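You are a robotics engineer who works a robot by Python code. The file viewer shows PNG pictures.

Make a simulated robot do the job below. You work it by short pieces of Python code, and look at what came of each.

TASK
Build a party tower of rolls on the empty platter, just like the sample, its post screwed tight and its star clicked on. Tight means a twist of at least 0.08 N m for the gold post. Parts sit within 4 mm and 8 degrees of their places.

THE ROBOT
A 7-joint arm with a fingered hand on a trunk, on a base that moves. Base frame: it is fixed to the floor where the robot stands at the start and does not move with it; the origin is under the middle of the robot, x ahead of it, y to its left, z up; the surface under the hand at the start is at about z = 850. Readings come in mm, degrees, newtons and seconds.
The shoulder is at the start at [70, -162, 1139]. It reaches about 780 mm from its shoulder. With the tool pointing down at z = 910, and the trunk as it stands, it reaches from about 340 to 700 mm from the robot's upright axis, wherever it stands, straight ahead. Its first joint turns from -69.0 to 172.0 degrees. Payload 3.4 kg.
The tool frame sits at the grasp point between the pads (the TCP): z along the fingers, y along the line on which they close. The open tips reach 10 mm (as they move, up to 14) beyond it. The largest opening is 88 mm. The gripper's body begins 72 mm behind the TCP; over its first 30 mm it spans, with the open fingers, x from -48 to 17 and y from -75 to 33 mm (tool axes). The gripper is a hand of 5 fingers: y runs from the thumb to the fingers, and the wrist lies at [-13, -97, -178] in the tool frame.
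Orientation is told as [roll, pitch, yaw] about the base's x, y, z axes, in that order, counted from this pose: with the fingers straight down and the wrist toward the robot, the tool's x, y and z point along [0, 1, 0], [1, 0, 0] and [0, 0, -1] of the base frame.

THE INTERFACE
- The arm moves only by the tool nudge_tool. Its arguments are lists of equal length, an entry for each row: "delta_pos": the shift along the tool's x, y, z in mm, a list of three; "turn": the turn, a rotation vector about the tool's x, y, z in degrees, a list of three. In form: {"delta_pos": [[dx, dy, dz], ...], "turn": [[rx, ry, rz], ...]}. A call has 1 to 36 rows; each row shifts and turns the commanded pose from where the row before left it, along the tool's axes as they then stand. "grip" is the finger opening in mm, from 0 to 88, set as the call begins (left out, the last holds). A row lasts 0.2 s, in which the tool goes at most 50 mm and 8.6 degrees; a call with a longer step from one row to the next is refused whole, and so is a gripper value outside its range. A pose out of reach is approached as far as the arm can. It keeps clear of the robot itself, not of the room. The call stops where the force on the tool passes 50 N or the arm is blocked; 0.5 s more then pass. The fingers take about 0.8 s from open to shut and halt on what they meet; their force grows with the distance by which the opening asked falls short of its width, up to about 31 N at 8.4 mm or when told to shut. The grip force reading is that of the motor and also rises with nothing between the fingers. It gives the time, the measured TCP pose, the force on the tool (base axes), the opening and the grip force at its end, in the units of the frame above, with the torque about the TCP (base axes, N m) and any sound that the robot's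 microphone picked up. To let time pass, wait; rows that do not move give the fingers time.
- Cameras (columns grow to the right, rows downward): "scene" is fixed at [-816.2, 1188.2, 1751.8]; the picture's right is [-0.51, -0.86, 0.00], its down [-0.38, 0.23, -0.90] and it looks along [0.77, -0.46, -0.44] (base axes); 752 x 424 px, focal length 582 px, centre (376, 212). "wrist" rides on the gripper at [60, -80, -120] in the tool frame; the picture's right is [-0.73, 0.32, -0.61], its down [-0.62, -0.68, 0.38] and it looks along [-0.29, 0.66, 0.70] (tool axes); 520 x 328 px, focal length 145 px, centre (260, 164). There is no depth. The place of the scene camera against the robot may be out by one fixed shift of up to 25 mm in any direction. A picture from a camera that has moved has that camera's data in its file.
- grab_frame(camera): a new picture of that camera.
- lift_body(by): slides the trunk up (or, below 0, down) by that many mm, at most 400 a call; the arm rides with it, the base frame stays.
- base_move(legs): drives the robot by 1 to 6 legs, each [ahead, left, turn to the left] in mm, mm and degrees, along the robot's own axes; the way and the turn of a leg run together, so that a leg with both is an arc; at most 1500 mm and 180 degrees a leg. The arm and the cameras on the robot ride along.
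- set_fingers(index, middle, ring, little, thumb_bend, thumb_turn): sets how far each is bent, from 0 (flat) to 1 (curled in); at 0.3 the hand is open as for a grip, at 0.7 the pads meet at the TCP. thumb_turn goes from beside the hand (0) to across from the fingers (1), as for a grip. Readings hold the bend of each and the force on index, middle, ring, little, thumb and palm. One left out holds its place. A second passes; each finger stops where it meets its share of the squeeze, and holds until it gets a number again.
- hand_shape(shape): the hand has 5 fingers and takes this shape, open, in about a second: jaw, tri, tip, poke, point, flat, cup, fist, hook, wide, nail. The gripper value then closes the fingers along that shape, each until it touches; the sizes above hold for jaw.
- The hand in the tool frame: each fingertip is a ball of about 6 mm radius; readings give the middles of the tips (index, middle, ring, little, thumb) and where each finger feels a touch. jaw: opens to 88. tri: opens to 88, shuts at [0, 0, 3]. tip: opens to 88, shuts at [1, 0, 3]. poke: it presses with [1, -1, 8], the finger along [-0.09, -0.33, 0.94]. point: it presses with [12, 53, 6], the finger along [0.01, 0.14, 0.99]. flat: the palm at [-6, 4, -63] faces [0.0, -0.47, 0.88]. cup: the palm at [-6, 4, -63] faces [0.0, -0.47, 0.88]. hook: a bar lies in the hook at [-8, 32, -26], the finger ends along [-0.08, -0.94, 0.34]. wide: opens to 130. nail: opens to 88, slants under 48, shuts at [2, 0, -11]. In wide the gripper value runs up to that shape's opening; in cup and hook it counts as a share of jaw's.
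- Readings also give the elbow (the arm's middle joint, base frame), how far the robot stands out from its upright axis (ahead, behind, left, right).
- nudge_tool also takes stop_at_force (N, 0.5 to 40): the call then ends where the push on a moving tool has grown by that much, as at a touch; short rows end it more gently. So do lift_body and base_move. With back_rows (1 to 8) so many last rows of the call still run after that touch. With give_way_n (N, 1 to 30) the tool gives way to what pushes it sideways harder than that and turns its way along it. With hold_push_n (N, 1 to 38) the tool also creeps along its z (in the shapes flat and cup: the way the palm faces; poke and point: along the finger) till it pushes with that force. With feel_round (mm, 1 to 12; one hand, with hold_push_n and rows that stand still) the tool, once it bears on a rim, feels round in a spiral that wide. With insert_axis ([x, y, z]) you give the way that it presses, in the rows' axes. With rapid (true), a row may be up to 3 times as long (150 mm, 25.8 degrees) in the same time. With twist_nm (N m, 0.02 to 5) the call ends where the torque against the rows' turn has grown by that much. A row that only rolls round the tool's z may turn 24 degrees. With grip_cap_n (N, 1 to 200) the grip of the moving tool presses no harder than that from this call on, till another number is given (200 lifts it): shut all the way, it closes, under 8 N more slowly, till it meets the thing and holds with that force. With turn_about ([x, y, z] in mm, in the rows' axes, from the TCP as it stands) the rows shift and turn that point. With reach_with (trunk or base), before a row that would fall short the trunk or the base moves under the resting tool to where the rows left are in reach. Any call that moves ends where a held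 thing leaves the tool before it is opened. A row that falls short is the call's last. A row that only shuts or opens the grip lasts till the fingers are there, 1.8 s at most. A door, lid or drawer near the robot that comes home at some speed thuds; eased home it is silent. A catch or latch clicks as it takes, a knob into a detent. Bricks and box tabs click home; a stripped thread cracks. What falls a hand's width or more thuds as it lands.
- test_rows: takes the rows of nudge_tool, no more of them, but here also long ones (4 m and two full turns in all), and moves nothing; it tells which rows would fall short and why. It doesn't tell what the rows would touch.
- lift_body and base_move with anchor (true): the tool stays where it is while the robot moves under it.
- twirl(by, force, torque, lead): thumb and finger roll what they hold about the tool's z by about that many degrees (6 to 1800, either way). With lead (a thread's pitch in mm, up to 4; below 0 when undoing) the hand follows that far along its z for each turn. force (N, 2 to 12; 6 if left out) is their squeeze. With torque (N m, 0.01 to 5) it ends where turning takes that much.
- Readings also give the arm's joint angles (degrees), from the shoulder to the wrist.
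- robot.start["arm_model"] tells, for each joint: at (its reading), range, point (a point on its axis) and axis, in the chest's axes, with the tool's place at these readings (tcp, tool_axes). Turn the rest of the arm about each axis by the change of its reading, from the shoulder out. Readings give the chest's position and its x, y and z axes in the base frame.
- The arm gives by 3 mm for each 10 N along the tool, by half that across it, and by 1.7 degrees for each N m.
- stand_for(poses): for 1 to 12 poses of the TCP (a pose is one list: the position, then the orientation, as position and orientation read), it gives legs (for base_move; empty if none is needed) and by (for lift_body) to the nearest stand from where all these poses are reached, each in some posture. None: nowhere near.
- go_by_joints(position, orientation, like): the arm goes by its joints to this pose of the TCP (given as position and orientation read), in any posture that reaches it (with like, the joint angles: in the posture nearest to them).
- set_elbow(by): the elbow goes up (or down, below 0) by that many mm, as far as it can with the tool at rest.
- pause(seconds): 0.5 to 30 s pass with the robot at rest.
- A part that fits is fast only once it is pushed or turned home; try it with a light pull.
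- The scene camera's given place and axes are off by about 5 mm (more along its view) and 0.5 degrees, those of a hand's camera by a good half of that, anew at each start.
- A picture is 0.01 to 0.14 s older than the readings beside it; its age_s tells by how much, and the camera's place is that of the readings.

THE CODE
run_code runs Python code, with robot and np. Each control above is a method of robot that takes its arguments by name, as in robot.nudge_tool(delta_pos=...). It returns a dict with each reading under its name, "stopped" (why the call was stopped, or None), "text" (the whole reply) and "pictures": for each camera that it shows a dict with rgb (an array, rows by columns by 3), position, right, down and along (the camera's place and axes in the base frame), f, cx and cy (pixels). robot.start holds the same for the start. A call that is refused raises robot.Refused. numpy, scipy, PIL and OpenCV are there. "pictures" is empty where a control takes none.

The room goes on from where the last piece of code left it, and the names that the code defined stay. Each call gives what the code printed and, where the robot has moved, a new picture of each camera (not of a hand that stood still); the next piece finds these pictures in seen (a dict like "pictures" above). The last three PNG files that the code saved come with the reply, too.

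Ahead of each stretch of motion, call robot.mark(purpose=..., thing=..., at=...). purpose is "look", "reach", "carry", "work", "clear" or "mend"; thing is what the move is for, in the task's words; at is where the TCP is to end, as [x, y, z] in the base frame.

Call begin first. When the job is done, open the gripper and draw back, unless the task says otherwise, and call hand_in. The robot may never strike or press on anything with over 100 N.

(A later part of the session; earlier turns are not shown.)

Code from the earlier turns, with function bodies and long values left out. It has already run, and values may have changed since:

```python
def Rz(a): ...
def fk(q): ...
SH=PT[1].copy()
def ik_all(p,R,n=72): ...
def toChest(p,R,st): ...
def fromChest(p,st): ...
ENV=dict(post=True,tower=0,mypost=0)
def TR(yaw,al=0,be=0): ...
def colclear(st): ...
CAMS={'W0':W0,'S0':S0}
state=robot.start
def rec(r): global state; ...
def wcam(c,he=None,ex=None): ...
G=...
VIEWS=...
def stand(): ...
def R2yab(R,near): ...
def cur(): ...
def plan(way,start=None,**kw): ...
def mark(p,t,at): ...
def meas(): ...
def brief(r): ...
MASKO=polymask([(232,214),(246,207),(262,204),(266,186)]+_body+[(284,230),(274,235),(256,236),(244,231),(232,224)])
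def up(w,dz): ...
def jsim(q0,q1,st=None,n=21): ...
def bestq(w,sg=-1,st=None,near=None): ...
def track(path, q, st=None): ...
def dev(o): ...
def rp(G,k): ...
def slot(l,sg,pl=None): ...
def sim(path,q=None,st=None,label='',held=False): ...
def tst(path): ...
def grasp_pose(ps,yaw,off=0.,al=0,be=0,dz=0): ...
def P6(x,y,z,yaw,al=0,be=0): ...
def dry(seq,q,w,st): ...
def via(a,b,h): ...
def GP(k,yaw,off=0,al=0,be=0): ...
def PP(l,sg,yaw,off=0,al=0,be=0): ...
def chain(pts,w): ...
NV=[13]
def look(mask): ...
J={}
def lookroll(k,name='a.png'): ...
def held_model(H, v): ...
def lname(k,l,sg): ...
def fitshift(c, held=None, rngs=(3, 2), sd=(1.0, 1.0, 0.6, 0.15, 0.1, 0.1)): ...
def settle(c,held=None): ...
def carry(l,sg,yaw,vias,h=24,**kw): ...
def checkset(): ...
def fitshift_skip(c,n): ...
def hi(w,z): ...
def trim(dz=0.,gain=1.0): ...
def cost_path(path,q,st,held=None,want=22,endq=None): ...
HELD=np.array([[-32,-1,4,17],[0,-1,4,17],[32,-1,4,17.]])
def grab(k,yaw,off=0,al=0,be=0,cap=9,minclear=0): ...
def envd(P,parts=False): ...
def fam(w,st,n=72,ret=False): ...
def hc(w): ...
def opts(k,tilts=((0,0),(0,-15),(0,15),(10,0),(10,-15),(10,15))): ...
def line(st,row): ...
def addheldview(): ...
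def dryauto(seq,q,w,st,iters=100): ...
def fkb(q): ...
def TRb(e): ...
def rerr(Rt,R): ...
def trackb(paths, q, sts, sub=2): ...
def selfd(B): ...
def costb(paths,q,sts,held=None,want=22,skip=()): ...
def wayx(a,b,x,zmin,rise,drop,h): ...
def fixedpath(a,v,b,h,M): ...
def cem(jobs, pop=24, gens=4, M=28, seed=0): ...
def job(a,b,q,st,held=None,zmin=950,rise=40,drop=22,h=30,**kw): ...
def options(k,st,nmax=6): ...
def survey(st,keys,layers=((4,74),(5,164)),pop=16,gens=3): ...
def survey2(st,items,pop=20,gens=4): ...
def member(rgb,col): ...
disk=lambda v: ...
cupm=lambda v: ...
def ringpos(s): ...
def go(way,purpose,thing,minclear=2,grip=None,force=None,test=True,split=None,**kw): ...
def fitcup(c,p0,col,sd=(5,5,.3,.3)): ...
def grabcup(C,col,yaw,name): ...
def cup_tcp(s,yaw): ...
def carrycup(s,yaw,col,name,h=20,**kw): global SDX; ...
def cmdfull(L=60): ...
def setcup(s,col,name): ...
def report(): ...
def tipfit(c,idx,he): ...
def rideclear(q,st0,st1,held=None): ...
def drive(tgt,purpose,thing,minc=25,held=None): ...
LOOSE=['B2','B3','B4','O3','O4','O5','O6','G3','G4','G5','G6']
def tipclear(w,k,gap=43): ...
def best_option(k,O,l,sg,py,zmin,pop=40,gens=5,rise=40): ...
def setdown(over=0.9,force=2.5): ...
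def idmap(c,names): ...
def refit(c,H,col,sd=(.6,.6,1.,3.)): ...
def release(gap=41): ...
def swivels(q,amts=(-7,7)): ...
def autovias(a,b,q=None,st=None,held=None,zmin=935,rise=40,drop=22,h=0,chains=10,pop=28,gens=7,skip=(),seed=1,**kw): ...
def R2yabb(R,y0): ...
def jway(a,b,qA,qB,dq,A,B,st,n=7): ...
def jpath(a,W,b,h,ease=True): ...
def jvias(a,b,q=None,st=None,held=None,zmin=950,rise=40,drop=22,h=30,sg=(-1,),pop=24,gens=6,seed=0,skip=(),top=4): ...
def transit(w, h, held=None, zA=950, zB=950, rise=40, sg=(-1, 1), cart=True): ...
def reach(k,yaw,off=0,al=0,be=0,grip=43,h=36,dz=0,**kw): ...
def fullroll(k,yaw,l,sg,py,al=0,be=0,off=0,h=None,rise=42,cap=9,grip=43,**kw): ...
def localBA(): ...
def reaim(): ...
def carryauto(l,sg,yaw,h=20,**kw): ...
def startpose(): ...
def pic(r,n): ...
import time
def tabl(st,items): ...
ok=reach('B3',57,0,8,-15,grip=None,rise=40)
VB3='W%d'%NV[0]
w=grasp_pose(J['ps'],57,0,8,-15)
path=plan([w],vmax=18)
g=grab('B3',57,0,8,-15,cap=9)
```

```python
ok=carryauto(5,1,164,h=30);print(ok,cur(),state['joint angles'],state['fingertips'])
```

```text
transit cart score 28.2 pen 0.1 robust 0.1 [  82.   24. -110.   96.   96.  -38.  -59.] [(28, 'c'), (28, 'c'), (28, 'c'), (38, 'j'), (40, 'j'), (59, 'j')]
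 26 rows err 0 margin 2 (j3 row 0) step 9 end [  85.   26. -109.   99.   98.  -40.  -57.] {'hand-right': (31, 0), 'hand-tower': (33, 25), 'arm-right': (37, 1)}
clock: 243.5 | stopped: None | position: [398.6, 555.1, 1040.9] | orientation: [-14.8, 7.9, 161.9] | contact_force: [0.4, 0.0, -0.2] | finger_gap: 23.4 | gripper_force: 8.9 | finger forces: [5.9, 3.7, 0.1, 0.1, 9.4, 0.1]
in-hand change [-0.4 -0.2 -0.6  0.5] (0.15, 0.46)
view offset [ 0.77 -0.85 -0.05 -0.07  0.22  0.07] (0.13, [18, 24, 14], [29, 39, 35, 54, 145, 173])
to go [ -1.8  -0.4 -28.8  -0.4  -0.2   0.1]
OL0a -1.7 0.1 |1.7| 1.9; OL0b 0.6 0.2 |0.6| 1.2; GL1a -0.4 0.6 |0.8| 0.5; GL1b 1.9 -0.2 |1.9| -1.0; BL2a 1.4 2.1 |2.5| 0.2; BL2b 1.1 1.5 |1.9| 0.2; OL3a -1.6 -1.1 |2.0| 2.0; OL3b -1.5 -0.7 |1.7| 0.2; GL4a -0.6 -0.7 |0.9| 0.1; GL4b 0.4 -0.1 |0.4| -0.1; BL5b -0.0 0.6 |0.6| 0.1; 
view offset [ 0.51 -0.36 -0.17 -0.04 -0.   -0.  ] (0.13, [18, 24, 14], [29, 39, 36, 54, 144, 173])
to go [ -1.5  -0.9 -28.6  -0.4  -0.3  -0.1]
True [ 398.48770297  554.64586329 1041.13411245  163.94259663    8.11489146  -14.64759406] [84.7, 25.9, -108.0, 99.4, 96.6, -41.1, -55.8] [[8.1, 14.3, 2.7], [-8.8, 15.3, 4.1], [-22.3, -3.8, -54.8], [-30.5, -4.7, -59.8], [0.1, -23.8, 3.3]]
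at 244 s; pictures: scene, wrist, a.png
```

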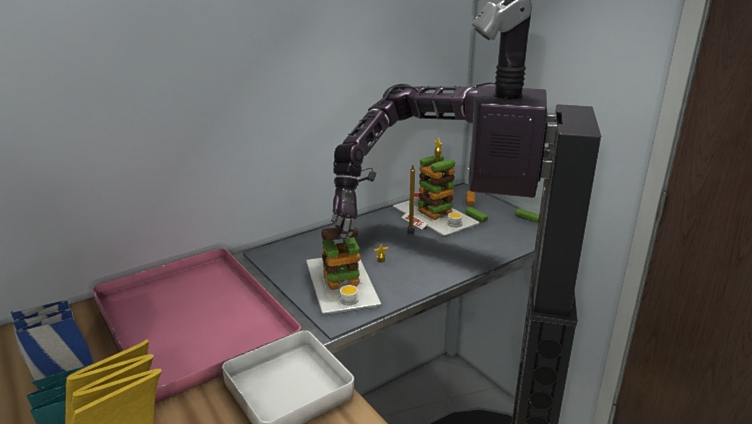

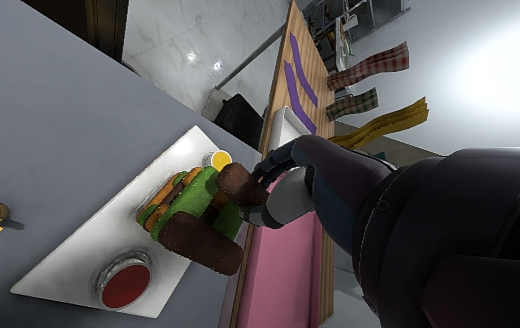

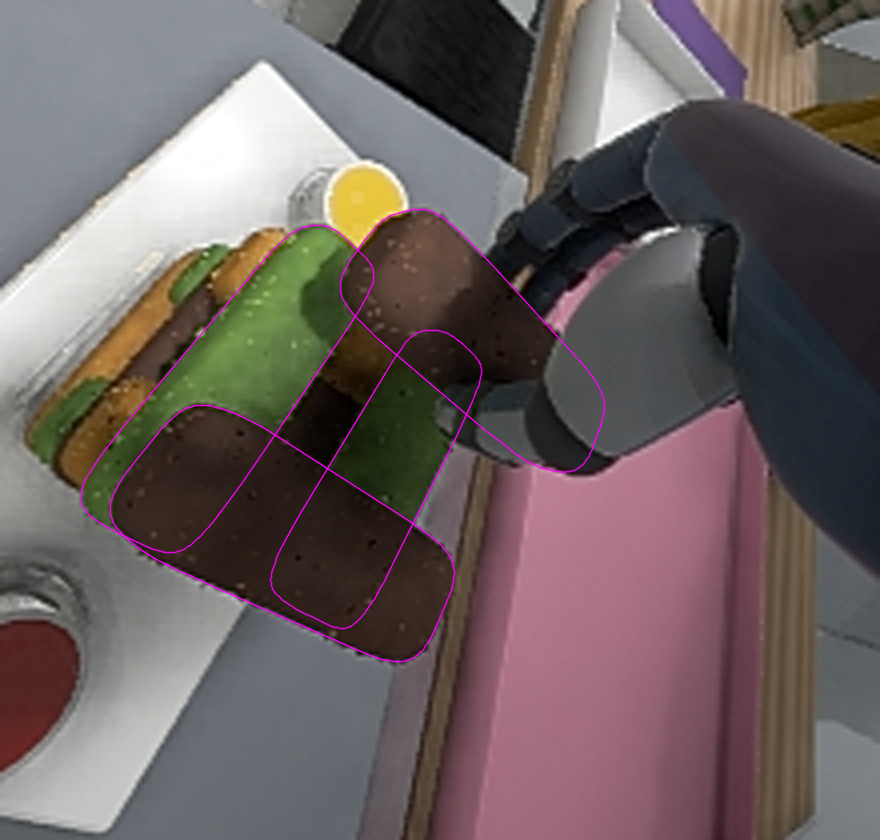

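```python
ok=setdown();print(ok,J['e'])
if ok: release(43);print(state['fingertips'],state.get('touch'))
```

```text
8 rows err 0 margin 37 (j3 row 7) step 0 end [  81.   25. -109.   97.   95.  -38.  -57.] {'hand-tower': (11, 6)}
clock: 245.4 | stopped: None | position: [396.6, 551.8, 1012.9] | orientation: [-14.9, 7.2, 161.4] | contact_force: [-0.2, -0.3, 0.3] | finger_gap: 23.4 | gripper_force: 9.1 | finger forces: [6.1, 3.8, 0.0, 0.1, 9.8, 0.0]
view offset [ 0.14  0.02  0.02 -0.   -0.   -0.  ] (0.15, [25, 13], [42, 48, 43, 45, 125, 153])
at set-down: error xyz, yaw, pitch [-0.4 -1.   0.5  0.2  0.8] (0.18, 0.47) dz tcp 137.2
True [-0.44206594 -0.95002639  0.5089797   0.19984252  0.78502166]
clock: 246.7 | stopped: None | position: [395.1, 551.7, 1012.8] | orientation: [-14.9, 7.2, 161.4] | contact_force: [0.4, -0.8, -0.8] | finger_gap: 44.0 | gripper_force: 0.0 | finger forces: [0.0, 0.0, 0.0, 0.1, 0.0, 0.1]
view offset [ 1.    0.44 -0.16  0.04 -0.01 -0.02] (0.16, [25, 13], [42, 46, 43, 24, 126, 154])
released: error [-0.2 -1.1] yaw 1.3 (0.22, 0.45)
[[7.6, 28.2, 4.0], [-8.6, 28.2, 3.4], [-20.2, -5.1, -47.9], [-30.5, -5.6, -53.6], [-0.9, -28.8, 3.1]] None
at 247 s; pictures: scene, wrist, b.png
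```

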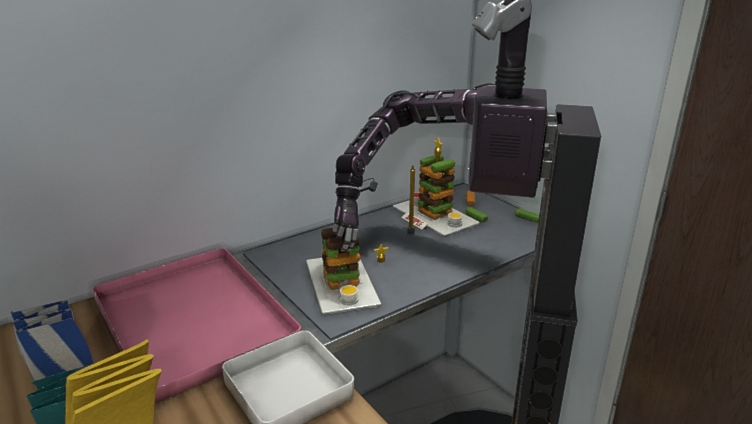

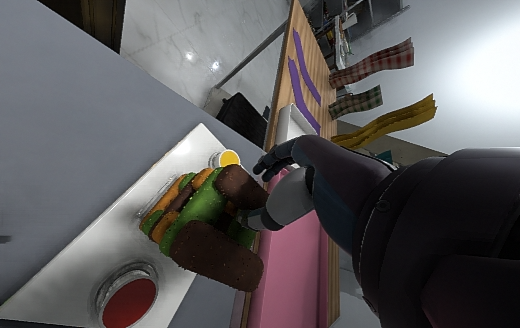

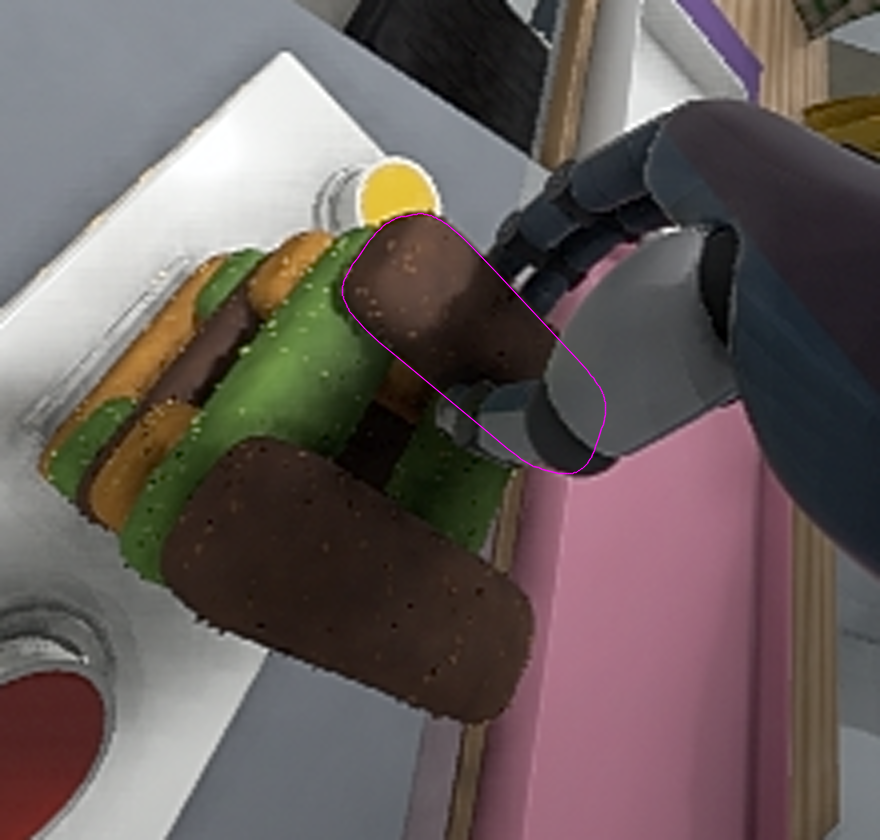

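```python
c=wcam(CAMS[VB3]) if False else None
print(CAMS[VB3].keys(),VIEWS.keys() if isinstance(VIEWS,dict) else type(VIEWS))
print([ (k,type(v).__name__) for k,v in G.items()][:80])
OPT={'O4':[(94,8,-12,0),(94,0,-24,0),(94,0,-12,0),(94,8,0,0),(94,8,-6,-12),(94,0,-18,-12)],
     'O5':[(51,8,0,0),(51,0,-12,0),(51,0,-24,0),(51,8,-8,0)],
     'G5':[(92,0,0,0),(92,-8,0,0),(92,-8,-12,0),(92,-8,12,0)],
     'G6':[(-71,0,0,0),(-71,0,12,0),(-71,0,-12,0),(-71,-8,0,0),(-71,8,0,0)]}
for k,O in OPT.items(): print(k,[(o,int(hc(GP(k,o[0],o[3],o[1],o[2])))) for o in O])
def stscore(st,det=False):
    out={}
    for k,O in OPT.items():
        l,py=(6,74) if k[0]=='O' else (7,164)
        b=(-99,None)
        for o in O:
            g=GP(k,o[0],o[3],o[1],o[2]);s=min(hc(g)*1.3,fam(g,st,n=36))
            if s>b[0]:
                s=min(s,fam(up(PP(l,1,py,o[3],o[1],o[2]),30),st,n=36))
                if s>b[0]: b=(round(s),o)
        out[k]=b
        if not det and b[0]<8: return b[0]
    return out if det else min(v[0] for v in out.values())+0.05*sum(v[0] for v in out.values())
t=time.time();print(stscore((200,280,15,150),True),time.time()-t,colclear((200,280,15,0)),colclear(stand()))
```

```text
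dict_keys(['position', 'right', 'down', 'along', 'f', 'cx', 'cy', 'age_s', 'rgb', 'F', 'tcp', 'tips', 'mask', 'name']) dict_keys(['W0', 'W1', 'S0', 'W2', 'W3', 'S1', 'W4', 'W8', 'W5', 'W7', 'W11', 'W12', 'W13', 'W14', 'W19', 'W20', 'W22', 'W24', 'W25', 'W29', 'W30', 'W32', 'W34', 'W42', 'W44', 'W46', 'W48', 'W50', 'W51', 'W53', 'W55', 'W56', 'W58', 'W62', 'W64', 'W67', 'W69', 'W72', 'W74', 'W77', 'W79'])
[('he', 'ndarray'), ('sc', 'ndarray'), ('sh', 'ndarray'), ('zt', 'ndarray'), ('T', 'ndarray'), ('pl', 'ndarray'), ('spl', 'ndarray'), ('pd', 'ndarray'), ('rO1', 'ndarray'), ('rO2', 'ndarray'), ('rO3', 'ndarray'), ('rO4', 'ndarray'), ('rO5', 'ndarray'), ('rO6', 'ndarray'), ('rG1', 'ndarray'), ('rG2', 'ndarray'), ('rG3', 'ndarray'), ('rG4', 'ndarray'), ('rG5', 'ndarray'), ('rG6', 'ndarray'), ('rB1', 'ndarray'), ('rB2', 'ndarray'), ('rB3', 'ndarray'), ('rB4', 'ndarray'), ('xW0', 'ndarray'), ('xW1', 'ndarray'), ('xW2', 'ndarray'), ('rOb', 'ndarray'), ('xW3', 'ndarray'), ('xW4', 'ndarray'), ('xW8', 'ndarray'), ('xW5', 'ndarray'), ('xW7', 'ndarray'), ('rOL0a', 'ndarray'), ('xW11', 'ndarray'), ('xW12', 'ndarray'), ('xW13', 'ndarray'), ('rOL0b', 'ndarray'), ('xW14', 'ndarray'), ('xW19', 'ndarray'), ('xW20', 'ndarray'), ('xW22', 'ndarray'), ('rGL1a', 'ndarray'), ('rGL1b', 'ndarray'), ('rBL2a', 'ndarray'), ('xW24', 'ndarray'), ('xW25', 'ndarray'), ('xW29', 'ndarray'), ('xW30', 'ndarray'), ('xW32', 'ndarray'), ('xW34', 'ndarray'), ('xW42', 'ndarray'), ('xW44', 'ndarray'), ('rBL2b', 'ndarray'), ('xW46', 'ndarray'), ('xW48', 'ndarray'), ('xW50', 'ndarray'), ('xW51', 'ndarray'), ('xW53', 'ndarray'), ('rOL3a', 'ndarray'), ('rOL3b', 'ndarray'), ('xW55', 'ndarray'), ('xW58', 'ndarray'), ('xW64', 'ndarray'), ('rGL4a', 'ndarray'), ('xW69', 'ndarray'), ('rGL4b', 'ndarray'), ('xW74', 'ndarray'),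 ('rBL5b', 'ndarray'), ('xW79', 'ndarray'), ('rBL5a', 'ndarray')]
O4 [((94, 8, -12, 0), 34), ((94, 0, -24, 0), 46), ((94, 0, -12, 0), 35), ((94, 8, 0, 0), 17), ((94, 8, -6, -12), 40), ((94, 0, -18, -12), 46)]
O5 [((51, 8, 0, 0), 12), ((51, 0, -12, 0), 20), ((51, 0, -24, 0), 46), ((51, 8, -8, 0), 31)]
G5 [((92, 0, 0, 0), 37), ((92, -8, 0, 0), 31), ((92, -8, -12, 0), 32), ((92, -8, 12, 0), 29)]
G6 [((-71, 0, 0, 0), 12), ((-71, 0, 12, 0), 10), ((-71, 0, -12, 0), 13), ((-71, -8, 0, 0), 16), ((-71, 8, 0, 0), 8)]
{'O4': (9, (94, 8, -6, -12)), 'O5': (13, (51, 8, 0, 0)), 'G5': (17, (92, -8, 0, 0)), 'G6': (18, (-71, 0, -12, 0))} 0.17046856880187988 60.993476914924116 87.98712392258193
at 247 s; pictures: none, as the robot has not moved
```

```python
rs=np.random.RandomState(0);t=time.time()
mu=np.array([190,250,15,150.]);sd=np.array([35,50,18,60.]);allr=[]
for gen in range(6):
    X=mu+sd*rs.randn(70,4);S=[]
    for x in X:
        s=-99 if colclear((*x[:3],0))<45 or x[3]>315 else stscore(tuple(x))
        S.append(s);allr.append((s,x))
    top=sorted(allr,key=lambda a:-a[0])[:12];E=np.array([a[1] for a in top]);mu=E.mean(0);sd=E.std(0)*1.1+np.array([2,2,1,3])
    print(gen,round(top[0][0],1),top[0][1].round(0),mu.round(0),sd.round(0),round(time.time()-t))
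for s,x in top[:5]: print(x.round(0),int(colclear((*x[:3],0))),stscore(tuple(x),True))
```

```text
0 16.2 [179. 255.  22. -16.] [186. 228.  22. 147.] [39. 43.  8. 88.] 1
1 20.6 [159. 269.  28.  42.] [176. 247.  21. 101.] [21. 28.  6. 68.] 5
2 21.7 [162. 239.  28.  95.] [168. 253.  26.  69.] [16. 22.  4. 54.] 13
3 21.8 [190. 247.  28.  79.] [171. 253.  28.  75.] [16. 14.  4. 22.] 24
4 22.1 [174. 254.  33.  78.] [169. 254.  31.  78.] [13. 17.  4. 16.] 33
5 22.1 [174. 254.  33.  78.] [171. 253.  33.  83.] [ 8. 17.  3. 14.] 43
[174. 254.  33.  78.] 47 {'O4': (21, (94, 8, -12, 0)), 'O5': (20, (51, 8, -8, 0)), 'G5': (22, (92, 0, 0, 0)), 'G6': (18, (-71, 0, -12, 0))}
[178. 261.  31.  67.] 49 {'O4': (21, (94, 8, -12, 0)), 'O5': (20, (51, 8, -8, 0)), 'G5': (21, (92, 0, 0, 0)), 'G6': (18, (-71, 0, -12, 0))}
[171. 237.  34.  89.] 50 {'O4': (22, (94, 8, -12, 0)), 'O5': (19, (51, 8, -8, 0)), 'G5': (21, (92, 0, 0, 0)), 'G6': (18, (-71, 0, -12, 0))}
[169. 260.  34.  74.] 50 {'O4': (20, (94, 8, -12, 0)), 'O5': (21, (51, 8, -8, 0)), 'G5': (21, (92, 0, 0, 0)), 'G6': (18, (-71, 0, -12, 0))}
[164. 273.  31.  90.] 61 {'O4': (18, (94, 8, -12, 0)), 'O5': (21, (51, 8, -8, 0)), 'G5': (22, (92, 0, 0, 0)), 'G6': (18, (-71, 0, -12, 0))}
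at 247 s; pictures: none, as the robot has not moved
```

```python
def chainsim(sts,seq,q0,pop=30,gens=4,w0=None):
    sv=ENV['tower'];res=[[] for s in sts];qs=[np.array(q0,float) for s in sts]
    ws=[]
    for st in sts:
        p,R,_,_=fk(np.array(q0,float));ws.append(np.r_[fromChest(p,st),R2yab(Rz(st[2])@R,150)])
    try:
        for k,o,l,sg,py in seq:
            g=GP(k,o[0],o[3],o[1],o[2]);pl_=PP(l,sg,py,o[3],o[1],o[2])
            if o[0]<0 : g[3]+=360
            ENV['tower']=slot(l,sg)[2]+(12.5 if sg>0 else -12.5)
            r1=cem([job(w,g,q,st,zmin=960,h=36) for w,q,st in zip(ws,qs,sts)],pop=pop,gens=gens)
            r2=cem([job(g,pl_,b[3],st,HELD,zmin=960) for b,st in zip(r1,sts)],pop=pop,gens=gens)
            for i,(a,b) in enumerate(zip(r1,r2)):
                res[i].append('%s %.0f/%.0f %s %.0f/%.0f %s'%(k,a[1],a[2],a[3].round(0).astype(int).tolist(),b[1],b[2],b[3].round(0).astype(int).tolist()));qs[i]=b[3];ws[i]=pl_
    finally: ENV['tower']=sv
    for st,r in zip(sts,res):
        print(st)
        for x in r: print('   ',x)
q0=track([up(cur(),60),up(cur(),130)],state['joint angles'])[-1][:7];print(q0)
seq=[('O5',(51,8,-8,0),6,-1,74),('O4',(94,8,-12,0),6,1,74),('G5',(92,0,0,0),7,-1,164),('G6',(-71,0,-12,0),7,1,164)]
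t=time.time();chainsim([(170,252,32,90),(185,245,25,110),(200,280,15,150),(175,235,34,120),(180,260,25,60)],seq,q0);print(time.time()-t)
```

```text
[  94.95082353   28.77773618 -101.47574345  105.45114354  104.62021145  -49.38933069  -51.89259663]
(170, 252, 32, 90)
    O5 32/3 [109, 114, -132, 79, 112, -43, -67] 218/192 [99, 11, -98, 126, 63, -79, 76]
    O4 24/2 [80, 83, -123, 55, 155, -55, -124] 54/27 [119, -3, -117, 111, 73, -55, 78]
    G5 34/9 [100, 119, -129, 92, 126, -63, -105] 32/7 [88, 16, -85, 91, 120, -75, -60]
    G6 2747/2718 [30, 109, -135, 102, -33, -29, -146] 1292/1262 [-65, 147, 66, 124, 134, -33, -70]
(185, 245, 25, 110)
    O5 50/23 [106, 102, -140, 82, 120, -32, -68] 319/294 [97, 0, -100, 120, 60, -77, 75]
    O4 28/1 [69, 77, -107, 59, 146, -51, -118] 123/97 [103, -9, -105, 105, 66, -69, 70]
    G5 55/27 [109, 112, -140, 95, 122, -59, -102] 30/6 [93, 4, -95, 84, 127, -68, -67]
    G6 2452/2422 [36, 99, -136, 114, -13, -57, -166] 1123/1092 [71, 2, -71, 100, 93, -77, -50]
(200, 280, 15, 150)
    O5 27/2 [69, 82, -118, 71, 152, -26, -94] 87/60 [89, -7, -103, 122, 52, -79, 75]
    O4 25/2 [58, 60, -90, 42, 138, -59, -123] 67/42 [91, -15, -103, 107, 55, -76, 68]
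    G5 73/44 [91, 86, -147, 84, 154, -46, -128] 25/0 [90, -4, -100, 86, 126, -64, -71]
    G6 2086/2056 [56, 87, -147, 102, -7, -53, -171] 1642/1611 [112, -11, -120, 102, 153, -28, -88]
(175, 235, 34, 120)
    O5 78/47 [124, 122, -137, 80, 98, -48, -64] 157/128 [96, 9, -102, 123, 58, -78, 78]
    O4 32/6 [67, 83, -116, 57, 161, -50, -128] 65/35 [98, 1, -104, 108, 61, -74, 71]
    G5 104/79 [108, 124, -136, 92, 120, -62, -104] 27/3 [96, 14, -102, 89, 131, -62, -69]
    G6 1586/1555 [-34, 107, -69, 117, 14, -45, -172] 602/571 [68, 11, -67, 104, 90, -78, -48]
(180, 260, 25, 60)
    O5 45/18 [104, 106, -126, 83, 111, -44, -63] 363/334 [106, 3, -96, 123, 70, -75, 74]
    O4 41/14 [78, 81, -107, 60, 139, -58, -113] 70/43 [107, -4, -98, 108, 71, -74, 67]
    G5 44/18 [84, 111, -117, 97, 132, -60, -105] 34/8 [99, 7, -94, 87, 133, -70, -66]
    G6 3132/3101 [48, 99, -145, 130, -2, -81, -172] 2001/1969 [78, 4, -68, 102, 100, -78, -46]
13.95622706413269
at 247 s; pictures: none, as the robot has not moved
```

```python
def batch(k,O,sts,l,sg,py,q0s=None,w0=None,pop=20,gens=3,gy=0):
    sv=ENV['tower'];ENV['tower']=slot(l,sg)[2]+(12.5 if sg>0 else -12.5);out=[]
    try:
        items=[]
        for st in sts:
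            w=up(w0,0) if w0 is not None else PP(l,-1,py,0,0,0)
            s,q=fam(w,st,ret=True)
            if q is None: continue
            for o in O:
                g=GP(k,o[0],o[3],o[1],o[2]);g[3]+=gy;pl_=PP(l,sg,py,o[3],o[1],o[2])
                if ik_all(*toChest(g[:3],TR(*g[3:]),st),12) is None: continue
                items.append((st,o,w,q,g,pl_))
        r1=cem([job(w,g,q,st,zmin=960,h=36) for st,o,w,q,g,pl_ in items],pop=pop,gens=gens)
        it2=[(i,a) for i,a in zip(items,r1) if a[2]<40]
        r2=cem([job(i[4],i[5],a[3],i[0],HELD,zmin=960) for i,a in it2],pop=pop,gens=gens) if it2 else []
        for (i,a),b in zip(it2,r2): out.append((a[1]+b[1],i[0],i[1],a[2],b[2],a[3],b[3]))
    finally: ENV['tower']=sv
    return sorted(out,key=lambda a:a[0])
def showb(R,n=12):
    for s,st,o,p1,p2,qa,qb in R[:n]: print('%.0f'%s,tuple(int(v) for v in st),o,'pen %.0f %.0f'%(p1,p2),qa.round(0).astype(int).tolist(),qb.round(0).astype(int).tolist())
rs=np.random.RandomState(1);sts=[]
O4o=[(94,8,-12,0),(94,8,-6,-14),(94,12,-4,-18),(94,0,-14,-14),(94,10,-14,-14)]
while len(sts)<40:
    x=np.array([rs.uniform(120,220),rs.uniform(130,280),rs.uniform(10,60),rs.uniform(40,220)]).round(0)
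    if colclear((*x[:3],0))<45: continue
    if max(fam(GP('O4',o[0],o[3],o[1],o[2]),tuple(x),n=24) for o in O4o)<12: continue
    sts.append(tuple(x))
t=time.time();R4=batch('O4',O4o,sts,6,1,74);showb(R4,20);print(time.time()-t)
```

```text
74 (208, 264, 14, 47) (94, 8, -12, 0) pen 1 25 [81, 72, -105, 67, 130, -58, -104] [124, -20, -102, 103, 83, -57, 68]
96 (162, 214, 17, 76) (94, 0, -14, -14) pen 3 38 [68, 67, -94, 57, 141, -59, -114] [121, -23, -112, 96, 71, -49, 73]
97 (160, 211, 31, 163) (94, 8, -12, 0) pen 4 36 [57, 70, -107, 45, 162, -50, -128] [90, -4, -105, 97, 56, -71, 64]
97 (160, 211, 31, 163) (94, 10, -14, -14) pen 18 24 [64, 75, -116, 57, 164, -40, -129] [93, -9, -108, 94, 60, -71, 66]
99 (177, 224, 24, 146) (94, 12, -4, -18) pen 0 46 [73, 67, -120, 54, 148, -51, -112] [118, -23, -126, 93, 88, -36, 70]
99 (141, 170, 35, 50) (94, 8, -12, 0) pen 21 27 [106, 85, -138, 67, 141, -51, -104] [122, -8, -120, 88, 92, -51, 56]
102 (213, 235, 13, 176) (94, 8, -12, 0) pen 0 45 [53, 58, -85, 53, 129, -51, -114] [76, -22, -99, 94, 46, -80, 56]
104 (124, 146, 21, 168) (94, 0, -14, -14) pen 11 40 [50, 47, -64, 28, 126, -63, -121] [78, -21, -96, 71, 44, -66, 45]
118 (137, 262, 15, 116) (94, 10, -14, -14) pen 25 40 [71, 53, -108, 33, 148, -60, -123] [120, -23, -118, 96, 81, -46, 66]
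120 (189, 280, 19, 65) (94, 8, -12, 0) pen 15 57 [97, 70, -141, 56, 158, -56, -123] [142, -21, -120, 110, 88, -33, 77]
120 (165, 217, 30, 83) (94, 8, -12, 0) pen 5 65 [100, 78, -145, 62, 157, -49, -120] [119, -9, -116, 100, 79, -53, 69]
129 (189, 255, 11, 175) (94, 8, -12, 0) pen 2 71 [59, 47, -94, 29, 140, -60, -125] [91, -23, -108, 96, 56, -68, 64]
130 (177, 224, 24, 146) (94, 8, -6, -14) pen 3 77 [71, 66, -119, 50, 156, -53, -120] [120, -23, -126, 97, 77, -36, 80]
132 (125, 210, 43, 133) (94, 10, -14, -14) pen 30 45 [168, 123, -147, 52, 83, -76, -109] [124, -7, -139, 103, 78, -38, 81]
140 (130, 192, 45, 115) (94, 8, -12, 0) pen 37 49 [97, 91, -146, 57, 162, -48, -124] [98, 14, -104, 103, 62, -72, 64]
143 (158, 192, 30, 97) (94, 12, -4, -18) pen 0 87 [86, 76, -125, 63, 141, -52, -102] [108, -10, -110, 88, 85, -57, 58]
145 (144, 204, 41, 189) (94, 12, -4, -18) pen 33 62 [37, 70, -92, 30, 163, -59, -126] [81, 10, -98, 97, 56, -71, 61]
146 (146, 251, 20, 155) (94, 10, -14, -14) pen 23 70 [63, 58, -108, 36, 154, -55, -128] [115, -23, -124, 97, 74, -46, 74]
147 (162, 214, 17, 76) (94, 8, -6, -14) pen 2 95 [77, 62, -104, 54, 133, -62, -103] [119, -22, -112, 88, 90, -46, 57]
148 (181, 215, 26, 218) (94, 8, -6, -14) pen 19 78 [51, 56, -106, 29, 164, -57, -130] [97, -18, -123, 91, 60, -49, 79]
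41.816242933273315
at 247 s; pictures: none, as the robot has not moved
```

```python
rs=np.random.RandomState(2);sts=[stand()]
G6o=[(-71,0,-12,0),(-71,-8,0,0),(-71,-8,-15,0),(-71,-8,15,0)]
def famall(w,st,n=24):
    pc,Rc=toChest(w[:3],TR(*w[3:]),st);r=ik_all(pc,Rc,n)
    if r is None or len(r[0])==0: return -99
    return r[2].max()
print([(o,famall(GP('G6',o[0],o[3],o[1],o[2]),stand())) for o in G6o])
while len(sts)<24:
    x=np.array([rs.uniform(60,190),rs.uniform(150,280),rs.uniform(10,55),rs.uniform(120,260)]).round(0)
    if colclear((*x[:3],0))<45: continue
    if max(famall(GP('G6',o[0],o[3],o[1],o[2]),tuple(x)) for o in G6o)<10: continue
    sts.append(tuple(x))
t=time.time()
for py in(164,-16):
    R6=batch('G6',G6o,sts,7,1 if py==164 else -1,py,w0=PP(7,-1,164));print(py);showb(R6,10);print(time.time()-t)
```

```text
[((-71, 0, -12, 0), np.float64(24.810397906744384)), ((-71, -8, 0, 0), np.float64(25.67280322160036)), ((-71, -8, -15, 0), np.float64(26.95289405429469)), ((-71, -8, 15, 0), np.float64(23.88862148666999))]
164
82 (108, 261, 28, 124) (-71, 0, -12, 0) pen 5 2 [104, 122, -140, 105, 32, -73, 105] [76, 14, -76, 95, 103, -73, -64]
95 (164, 221, 20, 249) (-71, -8, -15, 0) pen 16 4 [-22, 7, 39, 96, -27, -68, 58] [50, -6, -68, 76, 84, -76, -82]
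96 (164, 221, 20, 249) (-71, 0, -12, 0) pen 17 6 [-10, -1, 59, 96, -23, -66, 35] [54, -7, -73, 78, 80, -76, -73]
101 (94, 200, 47, 223) (-71, 0, -12, 0) pen 18 8 [120, 147, -146, 91, 19, -70, 100] [69, 30, -83, 90, -79, 59, 109]
106 (108, 261, 28, 124) (-71, -8, 0, 0) pen 5 28 [114, 138, -140, 111, 11, -72, 104] [78, 10, -79, 80, -62, 79, 111]
121 (137, 195, 22, 248) (-71, 0, -12, 0) pen 37 11 [-4, -3, 61, 96, -28, -66, 34] [56, -10, -70, 66, 82, -77, -80]
124 (164, 221, 20, 249) (-71, -8, 0, 0) pen 27 23 [-46, 47, 0, 99, -7, -69, 125] [60, -13, -78, 59, 99, -80, -80]
128 (130, 274, 34, 131) (-71, -8, 15, 0) pen 28 24 [96, 143, -143, 107, -2, -47, 138] [84, 14, -91, 80, -49, 79, 117]
133 (77, 228, 20, 135) (-71, 0, -12, 0) pen 21 35 [63, 92, -114, 104, 42, -69, 126] [78, -2, -79, 71, 108, -76, -79]
141 (130, 274, 34, 131) (-71, -8, 0, 0) pen 10 58 [98, 138, -141, 108, 11, -61, 119] [77, 21, -80, 94, -63, 73, 117]
23.452115774154663
-16
131 (77, 228, 20, 135) (-71, -8, 15, 0) pen 17 45 [137, 147, -147, 113, 0, -68, 96] [115, -22, -124, 91, 78, -79, 156]
138 (94, 200, 47, 223) (-71, 0, -12, 0) pen 18 53 [120, 147, -146, 91, 19, -70, 100] [105, -8, -142, 79, 102, -77, 135]
143 (108, 261, 28, 124) (-71, 0, -12, 0) pen 5 70 [104, 122, -140, 105, 32, -73, 105] [123, -21, -132, 86, 111, -79, 128]
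356 (108, 261, 28, 124) (-71, -8, 0, 0) pen 4 283 [118, 141, -139, 111, 10, -72, 99] [123, -19, -129, 98, 96, -79, 149]
383 (77, 228, 20, 135) (-71, -8, 0, 0) pen 14 303 [90, 95, -146, 111, 22, -71, 144] [115, -22, -124, 84, 88, -80, 137]
445 (144, 236, 18, 243) (-71, 0, -12, 0) pen 33 349 [33, 78, -105, 93, 30, -58, 145] [97, -23, -124, 81, 84, -81, 135]
469 (98, 218, 26, 126) (-71, -8, 15, 0) pen 9 394 [121, 147, -143, 118, 1, -66, 109] [119, -20, -126, 95, 83, -78, 161]
557 (137, 195, 22, 248) (-71, 0, -12, 0) pen 27 458 [-4, -3, 61, 96, -28, -66, 34] [93, -19, -123, 76, 81, -80, 132]
764 (156, 235, 20, 178) (-71, 0, -12, 0) pen 21 673 [79, 92, -147, 108, 30, -63, 143] [109, -19, -120, 90, 93, -80, 136]
902 (77, 228, 20, 135) (-71, 0, -12, 0) pen 21 808 [63, 92, -114, 104, 42, -69, 126] [113, -19, -123, 78, 97, -80, 121]
45.509629249572754
at 247 s; pictures: none, as the robot has not moved
```

```python
def chainsim(sts,seq,q0=None,w0=None,pop=30,gens=4,show=True):
    sv=ENV['tower'];res=[[] for s in sts];tot=[0 for s in sts]
    qs=[np.array(q0,float) if q0 is not None else fam(w0,st,ret=True)[1] for st in sts];ws=[w0 for s in sts]
    try:
        for k,o,l,sg,py in seq:
            g=GP(k,o[0],o[3],o[1],o[2]);pl_=PP(l,sg,py,o[3],o[1],o[2])
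            ENV['tower']=slot(l,sg)[2]+(12.5 if sg>0 else -12.5)
            r1=cem([job(w,g,q,st,zmin=960,h=36) for w,q,st in zip(ws,qs,sts)],pop=pop,gens=gens)
            r2=cem([job(g,pl_,b[3],st,HELD,zmin=960) for b,st in zip(r1,sts)],pop=pop,gens=gens)
            for i,(a,b) in enumerate(zip(r1,r2)):
                res[i].append('%s %.0f/%.0f %s %.0f/%.0f %s'%(k,a[1],a[2],a[3].round(0).astype(int).tolist(),b[1],b[2],b[3].round(0).astype(int).tolist()));qs[i]=b[3];ws[i]=pl_;tot[i]+=a[1]+b[1]
    finally: ENV['tower']=sv
    for i in np.argsort(tot)[:show if show is not True else 99]:
        print(tuple(int(v) for v in sts[i]),round(tot[i]))
        for x in res[i]: print('   ',x)
    return tot
t=time.time()
best_option('O5',[(51,0,-12,0),(51,0,-18,0),(51,6,-14,0),(51,6,-10,-14),(51,0,-12,-14),(51,8,-6,-18)],6,-1,74,960,pop=50,gens=6)
print(time.time()-t)
sts=[stand()]+[(x,y,h,z) for x,y,h,z in[(108,261,28,124),(110,230,36,170),(120,220,35,200),(110,240,30,190),(130,230,28,220),(100,210,35,170),(120,250,35,150),(95,240,40,150),(140,220,25,240)]]
chainsim(sts,[('G5',(92,-6,0,0),7,-1,164),('G6',(-71,-4,-14,0),7,1,164)],w0=PP(6,1,74,0,8,-12));print(time.time()-t)
```

```text
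O5 (51, 0, -12, 0) 20 {} cost 31 pen 2 [ 150.  130. -146.   41.  112.  -49. -101.] | 68 pen 38 [  87.   25. -117.  122.   30.  -71.   83.]
O5 (51, 0, -18, 0) 33 {} cost 30 pen 0 [  24.   77. -127.   50.   86.   48.   14.] | 132 pen 102 [  85.   22. -116.  121.   29.  -79.   81.]
O5 (51, 6, -14, 0) 40 {} cost 33 pen 3 [ 147.  130. -146.   49.  101.  -43.  -88.] | 79 pen 48 [  88.   22. -116.  118.   39.  -73.   79.]
O5 (51, 6, -10, -14) 40 {} cost 33 pen 3 [ 146.  130. -147.   51.  101.  -46.  -86.] | 49 pen 22 [  90.   21. -118.  118.   40.  -68.   83.]
O5 (51, 0, -12, -14) 30 {} cost 30 pen 0 [  23.   77. -126.   49.   79.   50.   24.] | 142 pen 115 [  76.   26. -106.  122.   28.  -79.   75.]
O5 (51, 8, -6, -18) 39 {} cost 44 pen 15 [ 149.  129. -146.   47.   97.  -52.  -83.] | 110 pen 77 [  81.   25. -107.  117.   43.  -71.   73.]
8.927949666976929
(130, 230, 28, 220) 152
    G5 49/26 [47, 73, -126, 56, 16, 58, 27] 26/2 [74, 5, -89, 62, -61, 76, 94]
    G6 36/0 [47, 83, -128, 96, 31, -57, 157] 42/5 [77, 9, -98, 85, 114, -51, -79]
(110, 230, 36, 170) 163
    G5 51/27 [144, 129, -147, 66, 108, -80, -110] 27/3 [93, 16, -112, 72, 145, -66, -92]
    G6 46/10 [119, 139, -147, 103, 16, -80, 99] 39/1 [73, 22, -81, 93, -75, 63, 110]
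(108, 261, 28, 124) 168
    G5 48/24 [92, 92, -144, 70, 163, -60, -130] 26/1 [92, 12, -101, 73, 139, -74, -86]
    G6 40/3 [90, 112, -139, 106, 32, -71, 119] 55/17 [67, 13, -65, 95, 99, -79, -66]
(95, 240, 40, 150) 171
    G5 32/7 [137, 123, -147, 58, 119, -80, -115] 29/4 [88, 27, -98, 77, 134, -72, -85]
    G6 43/6 [107, 134, -143, 101, 24, -74, 106] 68/31 [61, 26, -60, 98, 96, -78, -66]
(110, 240, 30, 190) 176
    G5 69/45 [16, 79, -76, 56, -7, 61, 40] 33/9 [76, 10, -85, 66, -61, 79, 96]
    G6 36/0 [47, 90, -124, 98, 34, -57, 149] 38/1 [69, 15, -79, 89, -78, 66, 106]
(140, 220, 25, 240) 177
    G5 51/27 [11, 70, -65, 56, 159, -56, -135] 32/7 [70, -3, -87, 54, 115, -78, -89]
    G6 40/3 [1, 79, -73, 95, 28, -65, 148] 54/15 [64, 3, -84, 79, 99, -63, -78]
(100, 210, 35, 170) 189
    G5 66/37 [148, 131, -147, 70, 102, -81, -105] 28/4 [93, 9, -116, 61, 152, -69, -98]
    G6 42/6 [73, 98, -145, 104, 34, -62, 147] 54/16 [72, 17, -78, 85, -75, 66, 106]
(120, 220, 35, 200) 217
    G5 60/35 [150, 135, -147, 66, 99, -81, -110] 30/5 [89, 12, -112, 68, 144, -64, -94]
    G6 54/17 [60, 89, -145, 100, 32, -54, 161] 74/37 [64, 17, -74, 90, 97, -68, -71]
(112, 214, 44, 215) 227
    G5 52/29 [34, 74, -146, 51, 56, 73, 10] 25/1 [72, 28, -83, 74, -62, 74, 99]
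    G6 58/21 [119, 146, -147, 94, 15, -73, 100] 91/54 [74, 31, -92, 95, 109, -51, -74]
(120, 250, 35, 150) 272
    G5 52/25 [137, 124, -147, 66, 115, -79, -112] 26/2 [98, 18, -115, 80, 149, -62, -92]
    G6 46/9 [103, 128, -146, 104, 24, -73, 111] 149/110 [71, 23, -76, 100, 103, -66, -65]
21.119068145751953
at 247 s; pictures: none, as the robot has not moved
```

```python
def armclear(q,st):
    p,R,ps,_=fk(np.array(q,float));s=np.linspace(0,1,8)[:,None]
    A=np.r_[SH+(ps[3]-SH)*(.45+.55*s),ps[3]+(ps[5]-ps[3])*s[:-1]];rad=np.r_[np.full(8,48.),np.full(7,42.)]
    return (envd(fromChest(A,st))-rad).min()
def chain2(sts,seq,w0,pop=24,gens=3,show=6):
    # sts: (x,y,h,zhigh,drop)
    sv=ENV['tower'];res=[[] for s in sts];tot=np.zeros(len(sts));S=[s[:4] for s in sts]
    qs=[fam(w0,st,ret=True)[1] for st in S];qs=[q if q is not None else np.array(state['joint angles']) for q in qs];ws=[w0 for s in sts]
    try:
        for k,o,l,sg,py in seq:
            g=GP(k,o[0],o[3],o[1],o[2]);pl_=PP(l,sg,py,o[3],o[1],o[2])
            ENV['tower']=slot(l,sg)[2]+(12.5 if sg>0 else -12.5)
            r1=cem([job(w,up(g,s[4]),q,s[:4],zmin=1000,h=36) for w,q,s in zip(ws,qs,sts)],pop=pop,gens=gens)
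            r2=cem([job(up(g,s[4]),pl_,b[3],s[:4],HELD,zmin=1000,rise=10) for b,s in zip(r1,sts)],pop=pop,gens=gens)
            for i,(a,b) in enumerate(zip(r1,r2)):
                s=sts[i];ac=min(armclear(a[3],(*s[:3],s[3]-s[4]*f)) for f in(0,.5,1))
                res[i].append('%s %.0f/%.0f %s ac %.0f  %.0f/%.0f %s'%(k,a[1],a[2],a[3].round(0).astype(int).tolist(),ac,b[1],b[2],b[3].round(0).astype(int).tolist()));qs[i]=b[3];ws[i]=pl_;tot[i]+=a[1]+b[1]+2*max(0,25-ac)
    finally: ENV['tower']=sv
    for i in np.argsort(tot)[:show]:
        print(tuple(int(v) for v in sts[i]),round(tot[i]))
        for x in res[i]: print('   ',x)
    return tot
rs=np.random.RandomState(3);sts=[]
while len(sts)<30:
    x=np.array([rs.uniform(130,210),rs.uniform(190,280),rs.uniform(15,45),rs.uniform(240,312),rs.uniform(110,200)]).round(0)
    if colclear((*x[:3],0))<45: continue
    if fam(GP('O4',94,0,8,-12),(*x[:3],x[3]-x[4]),n=24)<14: continue
    sts.append(tuple(x))
t=time.time();tot=chain2(sts,[('O5',(51,8,-8,0),6,-1,74),('O4',(94,8,-12,0),6,1,74)],PP(5,1,164,0,8,-15));print(time.time()-t)
```

```text
(174, 254, 24, 277, 190) 109
    O5 29/0 [68, 97, -107, 80, 134, -31, -75] ac 36  35/10 [65, 4, -106, 109, 30, -76, 64]
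    O4 22/0 [75, 75, -110, 55, 145, -56, -117] ac 79  23/0 [71, -7, -110, 94, 37, -70, 64]
(165, 235, 32, 285, 144) 112
    O5 32/1 [93, 99, -143, 74, 155, -24, -94] ac 38  29/3 [71, 8, -112, 108, 32, -71, 73]
    O4 25/3 [58, 76, -107, 47, 162, -52, -129] ac 82  26/2 [68, 0, -106, 93, 34, -72, 62]
(159, 254, 37, 290, 172) 123
    O5 30/0 [105, 113, -138, 70, 130, -37, -81] ac 41  33/8 [66, 18, -108, 114, 27, -75, 72]
    O4 29/5 [44, 82, -93, 43, 163, -58, -132] ac 74  31/10 [64, 10, -102, 100, 30, -75, 63]
(160, 250, 25, 281, 139) 126
    O5 30/2 [56, 88, -107, 70, 159, -26, -95] ac 39  37/6 [60, 7, -100, 107, 29, -77, 57]
    O4 26/2 [52, 65, -85, 36, 142, -61, -124] ac 73  33/5 [69, -5, -107, 92, 36, -70, 60]
(163, 274, 23, 250, 173) 143
    O5 30/0 [80, 95, -116, 74, 133, -37, -77] ac 39  68/41 [73, 5, -110, 115, 35, -74, 69]
    O4 21/0 [76, 71, -112, 45, 149, -62, -121] ac 72  24/0 [84, -8, -118, 101, 44, -64, 74]
(132, 231, 34, 260, 171) 147
    O5 30/0 [113, 109, -136, 74, 114, -42, -66] ac 37  71/44 [76, 13, -110, 109, 37, -68, 70]
    O4 22/1 [69, 77, -111, 42, 157, -60, -124] ac 74  23/0 [77, 4, -110, 94, 42, -66, 65]
20.43999934196472
at 247 s; pictures: none, as the robot has not moved
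```

```python
rs=np.random.RandomState(4);sts=[(174,254,24,277,190),(165,235,32,285,144)]
while len(sts)<22:
    x=np.array([rs.uniform(150,185),rs.uniform(220,265),rs.uniform(20,34),rs.uniform(285,312),rs.uniform(150,200)]).round(0)
    if colclear((*x[:3],0))<50: continue
    if fam(GP('O4',94,0,8,-12),(*x[:3],x[3]-x[4]),n=24)<14: continue
    sts.append(tuple(x))
t=time.time();tot=chain2(sts,[('O5',(51,8,-8,0),6,-1,74),('O4',(94,8,-12,0),6,1,74),('G5',(92,-6,0,0),7,-1,164),('G6',(-71,-5,-14,0),7,1,164)],PP(5,1,164,0,8,-15));print(time.time()-t)
```

```text
(159, 239, 26, 309, 199) 234
    O5 28/0 [35, 94, -82, 77, 148, -25, -85] ac 37  32/8 [53, 6, -97, 101, 24, -75, 52]
    O4 21/1 [58, 72, -90, 49, 140, -58, -117] ac 80  23/0 [61, -4, -103, 85, 30, -69, 54]
    G5 21/1 [95, 101, -139, 85, 148, -56, -120] ac 39  22/0 [71, -1, -107, 56, 130, -64, -97]
    G6 41/4 [76, 112, -134, 120, 27, -75, 130] ac 37  45/10 [65, 5, -99, 79, 107, -48, -85]
(180, 247, 21, 301, 162) 247
    O5 32/0 [39, 88, -86, 76, 143, -24, -83] ac 36  32/8 [58, 0, -104, 102, 27, -75, 58]
    O4 21/0 [58, 67, -94, 48, 141, -55, -119] ac 79  23/1 [61, -10, -106, 86, 31, -71, 55]
    G5 25/4 [89, 91, -145, 83, 162, -50, -132] ac 40  23/1 [75, -7, -114, 60, 136, -59, -97]
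    G6 44/9 [85, 106, -146, 117, 23, -75, 133] ac 34  47/11 [89, -13, -136, 81, -8, 25, 58]
(168, 251, 24, 300, 181) 264
    O5 28/0 [43, 92, -90, 75, 148, -26, -86] ac 37  64/38 [57, 5, -102, 104, 26, -75, 57]
    O4 20/0 [63, 70, -100, 47, 146, -57, -121] ac 81  29/0 [73, -9, -117, 89, 38, -64, 68]
    G5 23/1 [99, 99, -145, 83, 151, -56, -123] ac 40  23/1 [68, 0, -99, 62, 120, -66, -91]
    G6 36/1 [32, 103, -104, 118, 27, -66, 146] ac 55  41/6 [61, 5, -94, 83, 99, -52, -80]
(153, 247, 22, 305, 170) 264
    O5 29/0 [46, 85, -91, 70, 143, -28, -83] ac 37  35/12 [60, 3, -105, 100, 29, -70, 57]
    O4 20/0 [60, 60, -96, 32, 146, -62, -124] ac 69  45/23 [66, -8, -110, 84, 35, -65, 57]
    G5 31/10 [94, 90, -146, 80, 161, -52, -129] ac 44  22/0 [73, -6, -110, 53, 134, -65, -101]
    G6 43/7 [87, 105, -144, 114, 26, -75, 130] ac 39  38/2 [88, -11, -137, 77, -5, 30, 54]
(181, 236, 29, 290, 175) 265
    O5 31/0 [78, 101, -124, 82, 140, -24, -81] ac 35  53/27 [67, 4, -110, 106, 30, -74, 71]
    O4 21/0 [76, 79, -121, 59, 156, -49, -123] ac 78  26/4 [73, -7, -114, 91, 38, -67, 70]
    G5 22/0 [121, 123, -141, 89, 119, -71, -104] ac 41  22/0 [78, 2, -114, 68, 137, -54, -94]
    G6 47/6 [85, 123, -141, 121, 21, -76, 125] ac 40  43/8 [53, 8, -80, 87, -93, 61, 106]
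(172, 224, 30, 303, 191) 266
    O5 32/5 [61, 100, -111, 83, 148, -22, -84] ac 35  43/20 [63, 5, -106, 102, 29, -73, 65]
    O4 21/0 [76, 79, -120, 59, 155, -49, -121] ac 77  25/1 [73, -7, -116, 86, 39, -63, 69]
    G5 25/3 [123, 125, -140, 90, 116, -72, -101] ac 40  22/0 [75, 1, -112, 61, 137, -58, -96]
    G6 47/10 [79, 119, -139, 122, 23, -76, 131] ac 30  51/15 [91, -7, -139, 81, 4, 24, 50]
32.84432864189148
at 247 s; pictures: none, as the robot has not moved
```

```python
print(state['trunk travel left (down, up)'],stand())
dz=305-stand()[3]
mark('clear','brown roll',up(cur(),dz)[:3])
r=rec(robot.lift_body(by=float(dz)));brief(r);print(stand())
drive((162,242,25),'reach','orange roll')
print(cur(),state['joint angles'])
```

```text
[-841.0, 99.0] (112.5, 214.4, np.float64(44.943279546659205), 215.10000000000014)
clock: 248.4 | stopped: None | position: [395.7, 552.7, 1101.5] | orientation: [-14.8, 7.2, 161.4] | contact_force: [0.7, 1.3, 0.0] | finger_gap: 43.7 | gripper_force: 0.1 | finger forces: [0.0, 0.0, 0.1, 0.0, 0.0, 0.0]
(112.8, 214.4, np.float64(44.943279546659205), 309.0)
{'tower': 88} [ 543.  463. 1103.  143.    8.  -15.] column 80
clock: 250.1 | stopped: None | position: [542.2, 463.3, 1103.5] | orientation: [-14.9, 7.2, 141.5] | contact_force: [0.0, 0.6, -0.1] | torque: [-0.02, -0.01, 0.03] | finger_gap: 43.7 | gripper_force: 0.1 | finger forces: [0.0, 0.0, 0.0, 0.0, 0.1, 0.0] | joint angles: [81.0, 25.0, -109.6, 97.0, 94.4, -38.0, -56.7] | elbow: [593.5, 150.5, 1389.1] | robot x, y, heading: [158.1, 244.3, 25.0]
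(160.8, 242.0, np.float64(25.063277842580142), 308.4000000000001)
[ 542.2         463.3        1103.5         143.41002589    7.44774958  -14.77982027] [81.0, 25.0, -109.6, 97.0, 94.4, -38.0, -56.7]
at 250 s; pictures: scene, wrist
```

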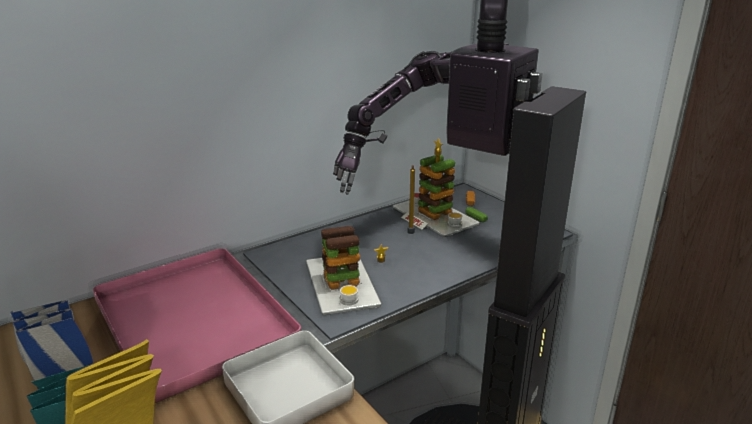

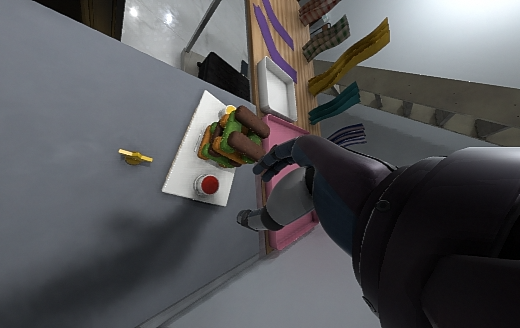

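```python
STARV=[look(MASKO) and 'W%d'%NV[0]]
def vclear(w,drop):
    return min(hc(up(w,z)) for z in np.linspace(0,drop,8))
def reachT(k,yaw,off,al,be,drop,grip=None,rise=10,h=36,dy=0):
    g=GP(k,yaw,off,al,be);print('hand clear on the way down',int(vclear(g,drop+h)),tipclear(g,k))
    way,bl=transit(up(g,drop),h,zA=1000,zB=1000,rise=rise)
    print(np.array(way).round(0),bl);return way,bl
way,bl=reachT('O5',51,0,8,-8,190)
path=plan(way,blend=bl);sim(path)
```

```text
hand clear on the way down 31 {}
transit cart score 27.3 pen 0.0 robust 0.2 [-13.  84. -31.  70. -39.  27.  96.] [(27, 'c'), (28, 'j'), (28, 'c'), (28, 'j'), (28, 'c'), (29, 'j')]
[[ 542.  465. 1113.  143.    8.  -15.]
 [ 437.   38. 1046.   60.    2.    2.]
 [ 684. -122. 1109.   51.    8.   -8.]
 [ 684. -122. 1067.   51.    8.   -8.]] [26, 150, 26]
 20 rows err 0 margin 6 (j4 row 7) step 14 end [-14.  93. -37.  76. -24.  24.  89.] {'hand-right': (31, 18), 'hand-sample': (37, 13), 'arm-right': (37, 18)}
at 250 s; pictures: scene, wrist
```

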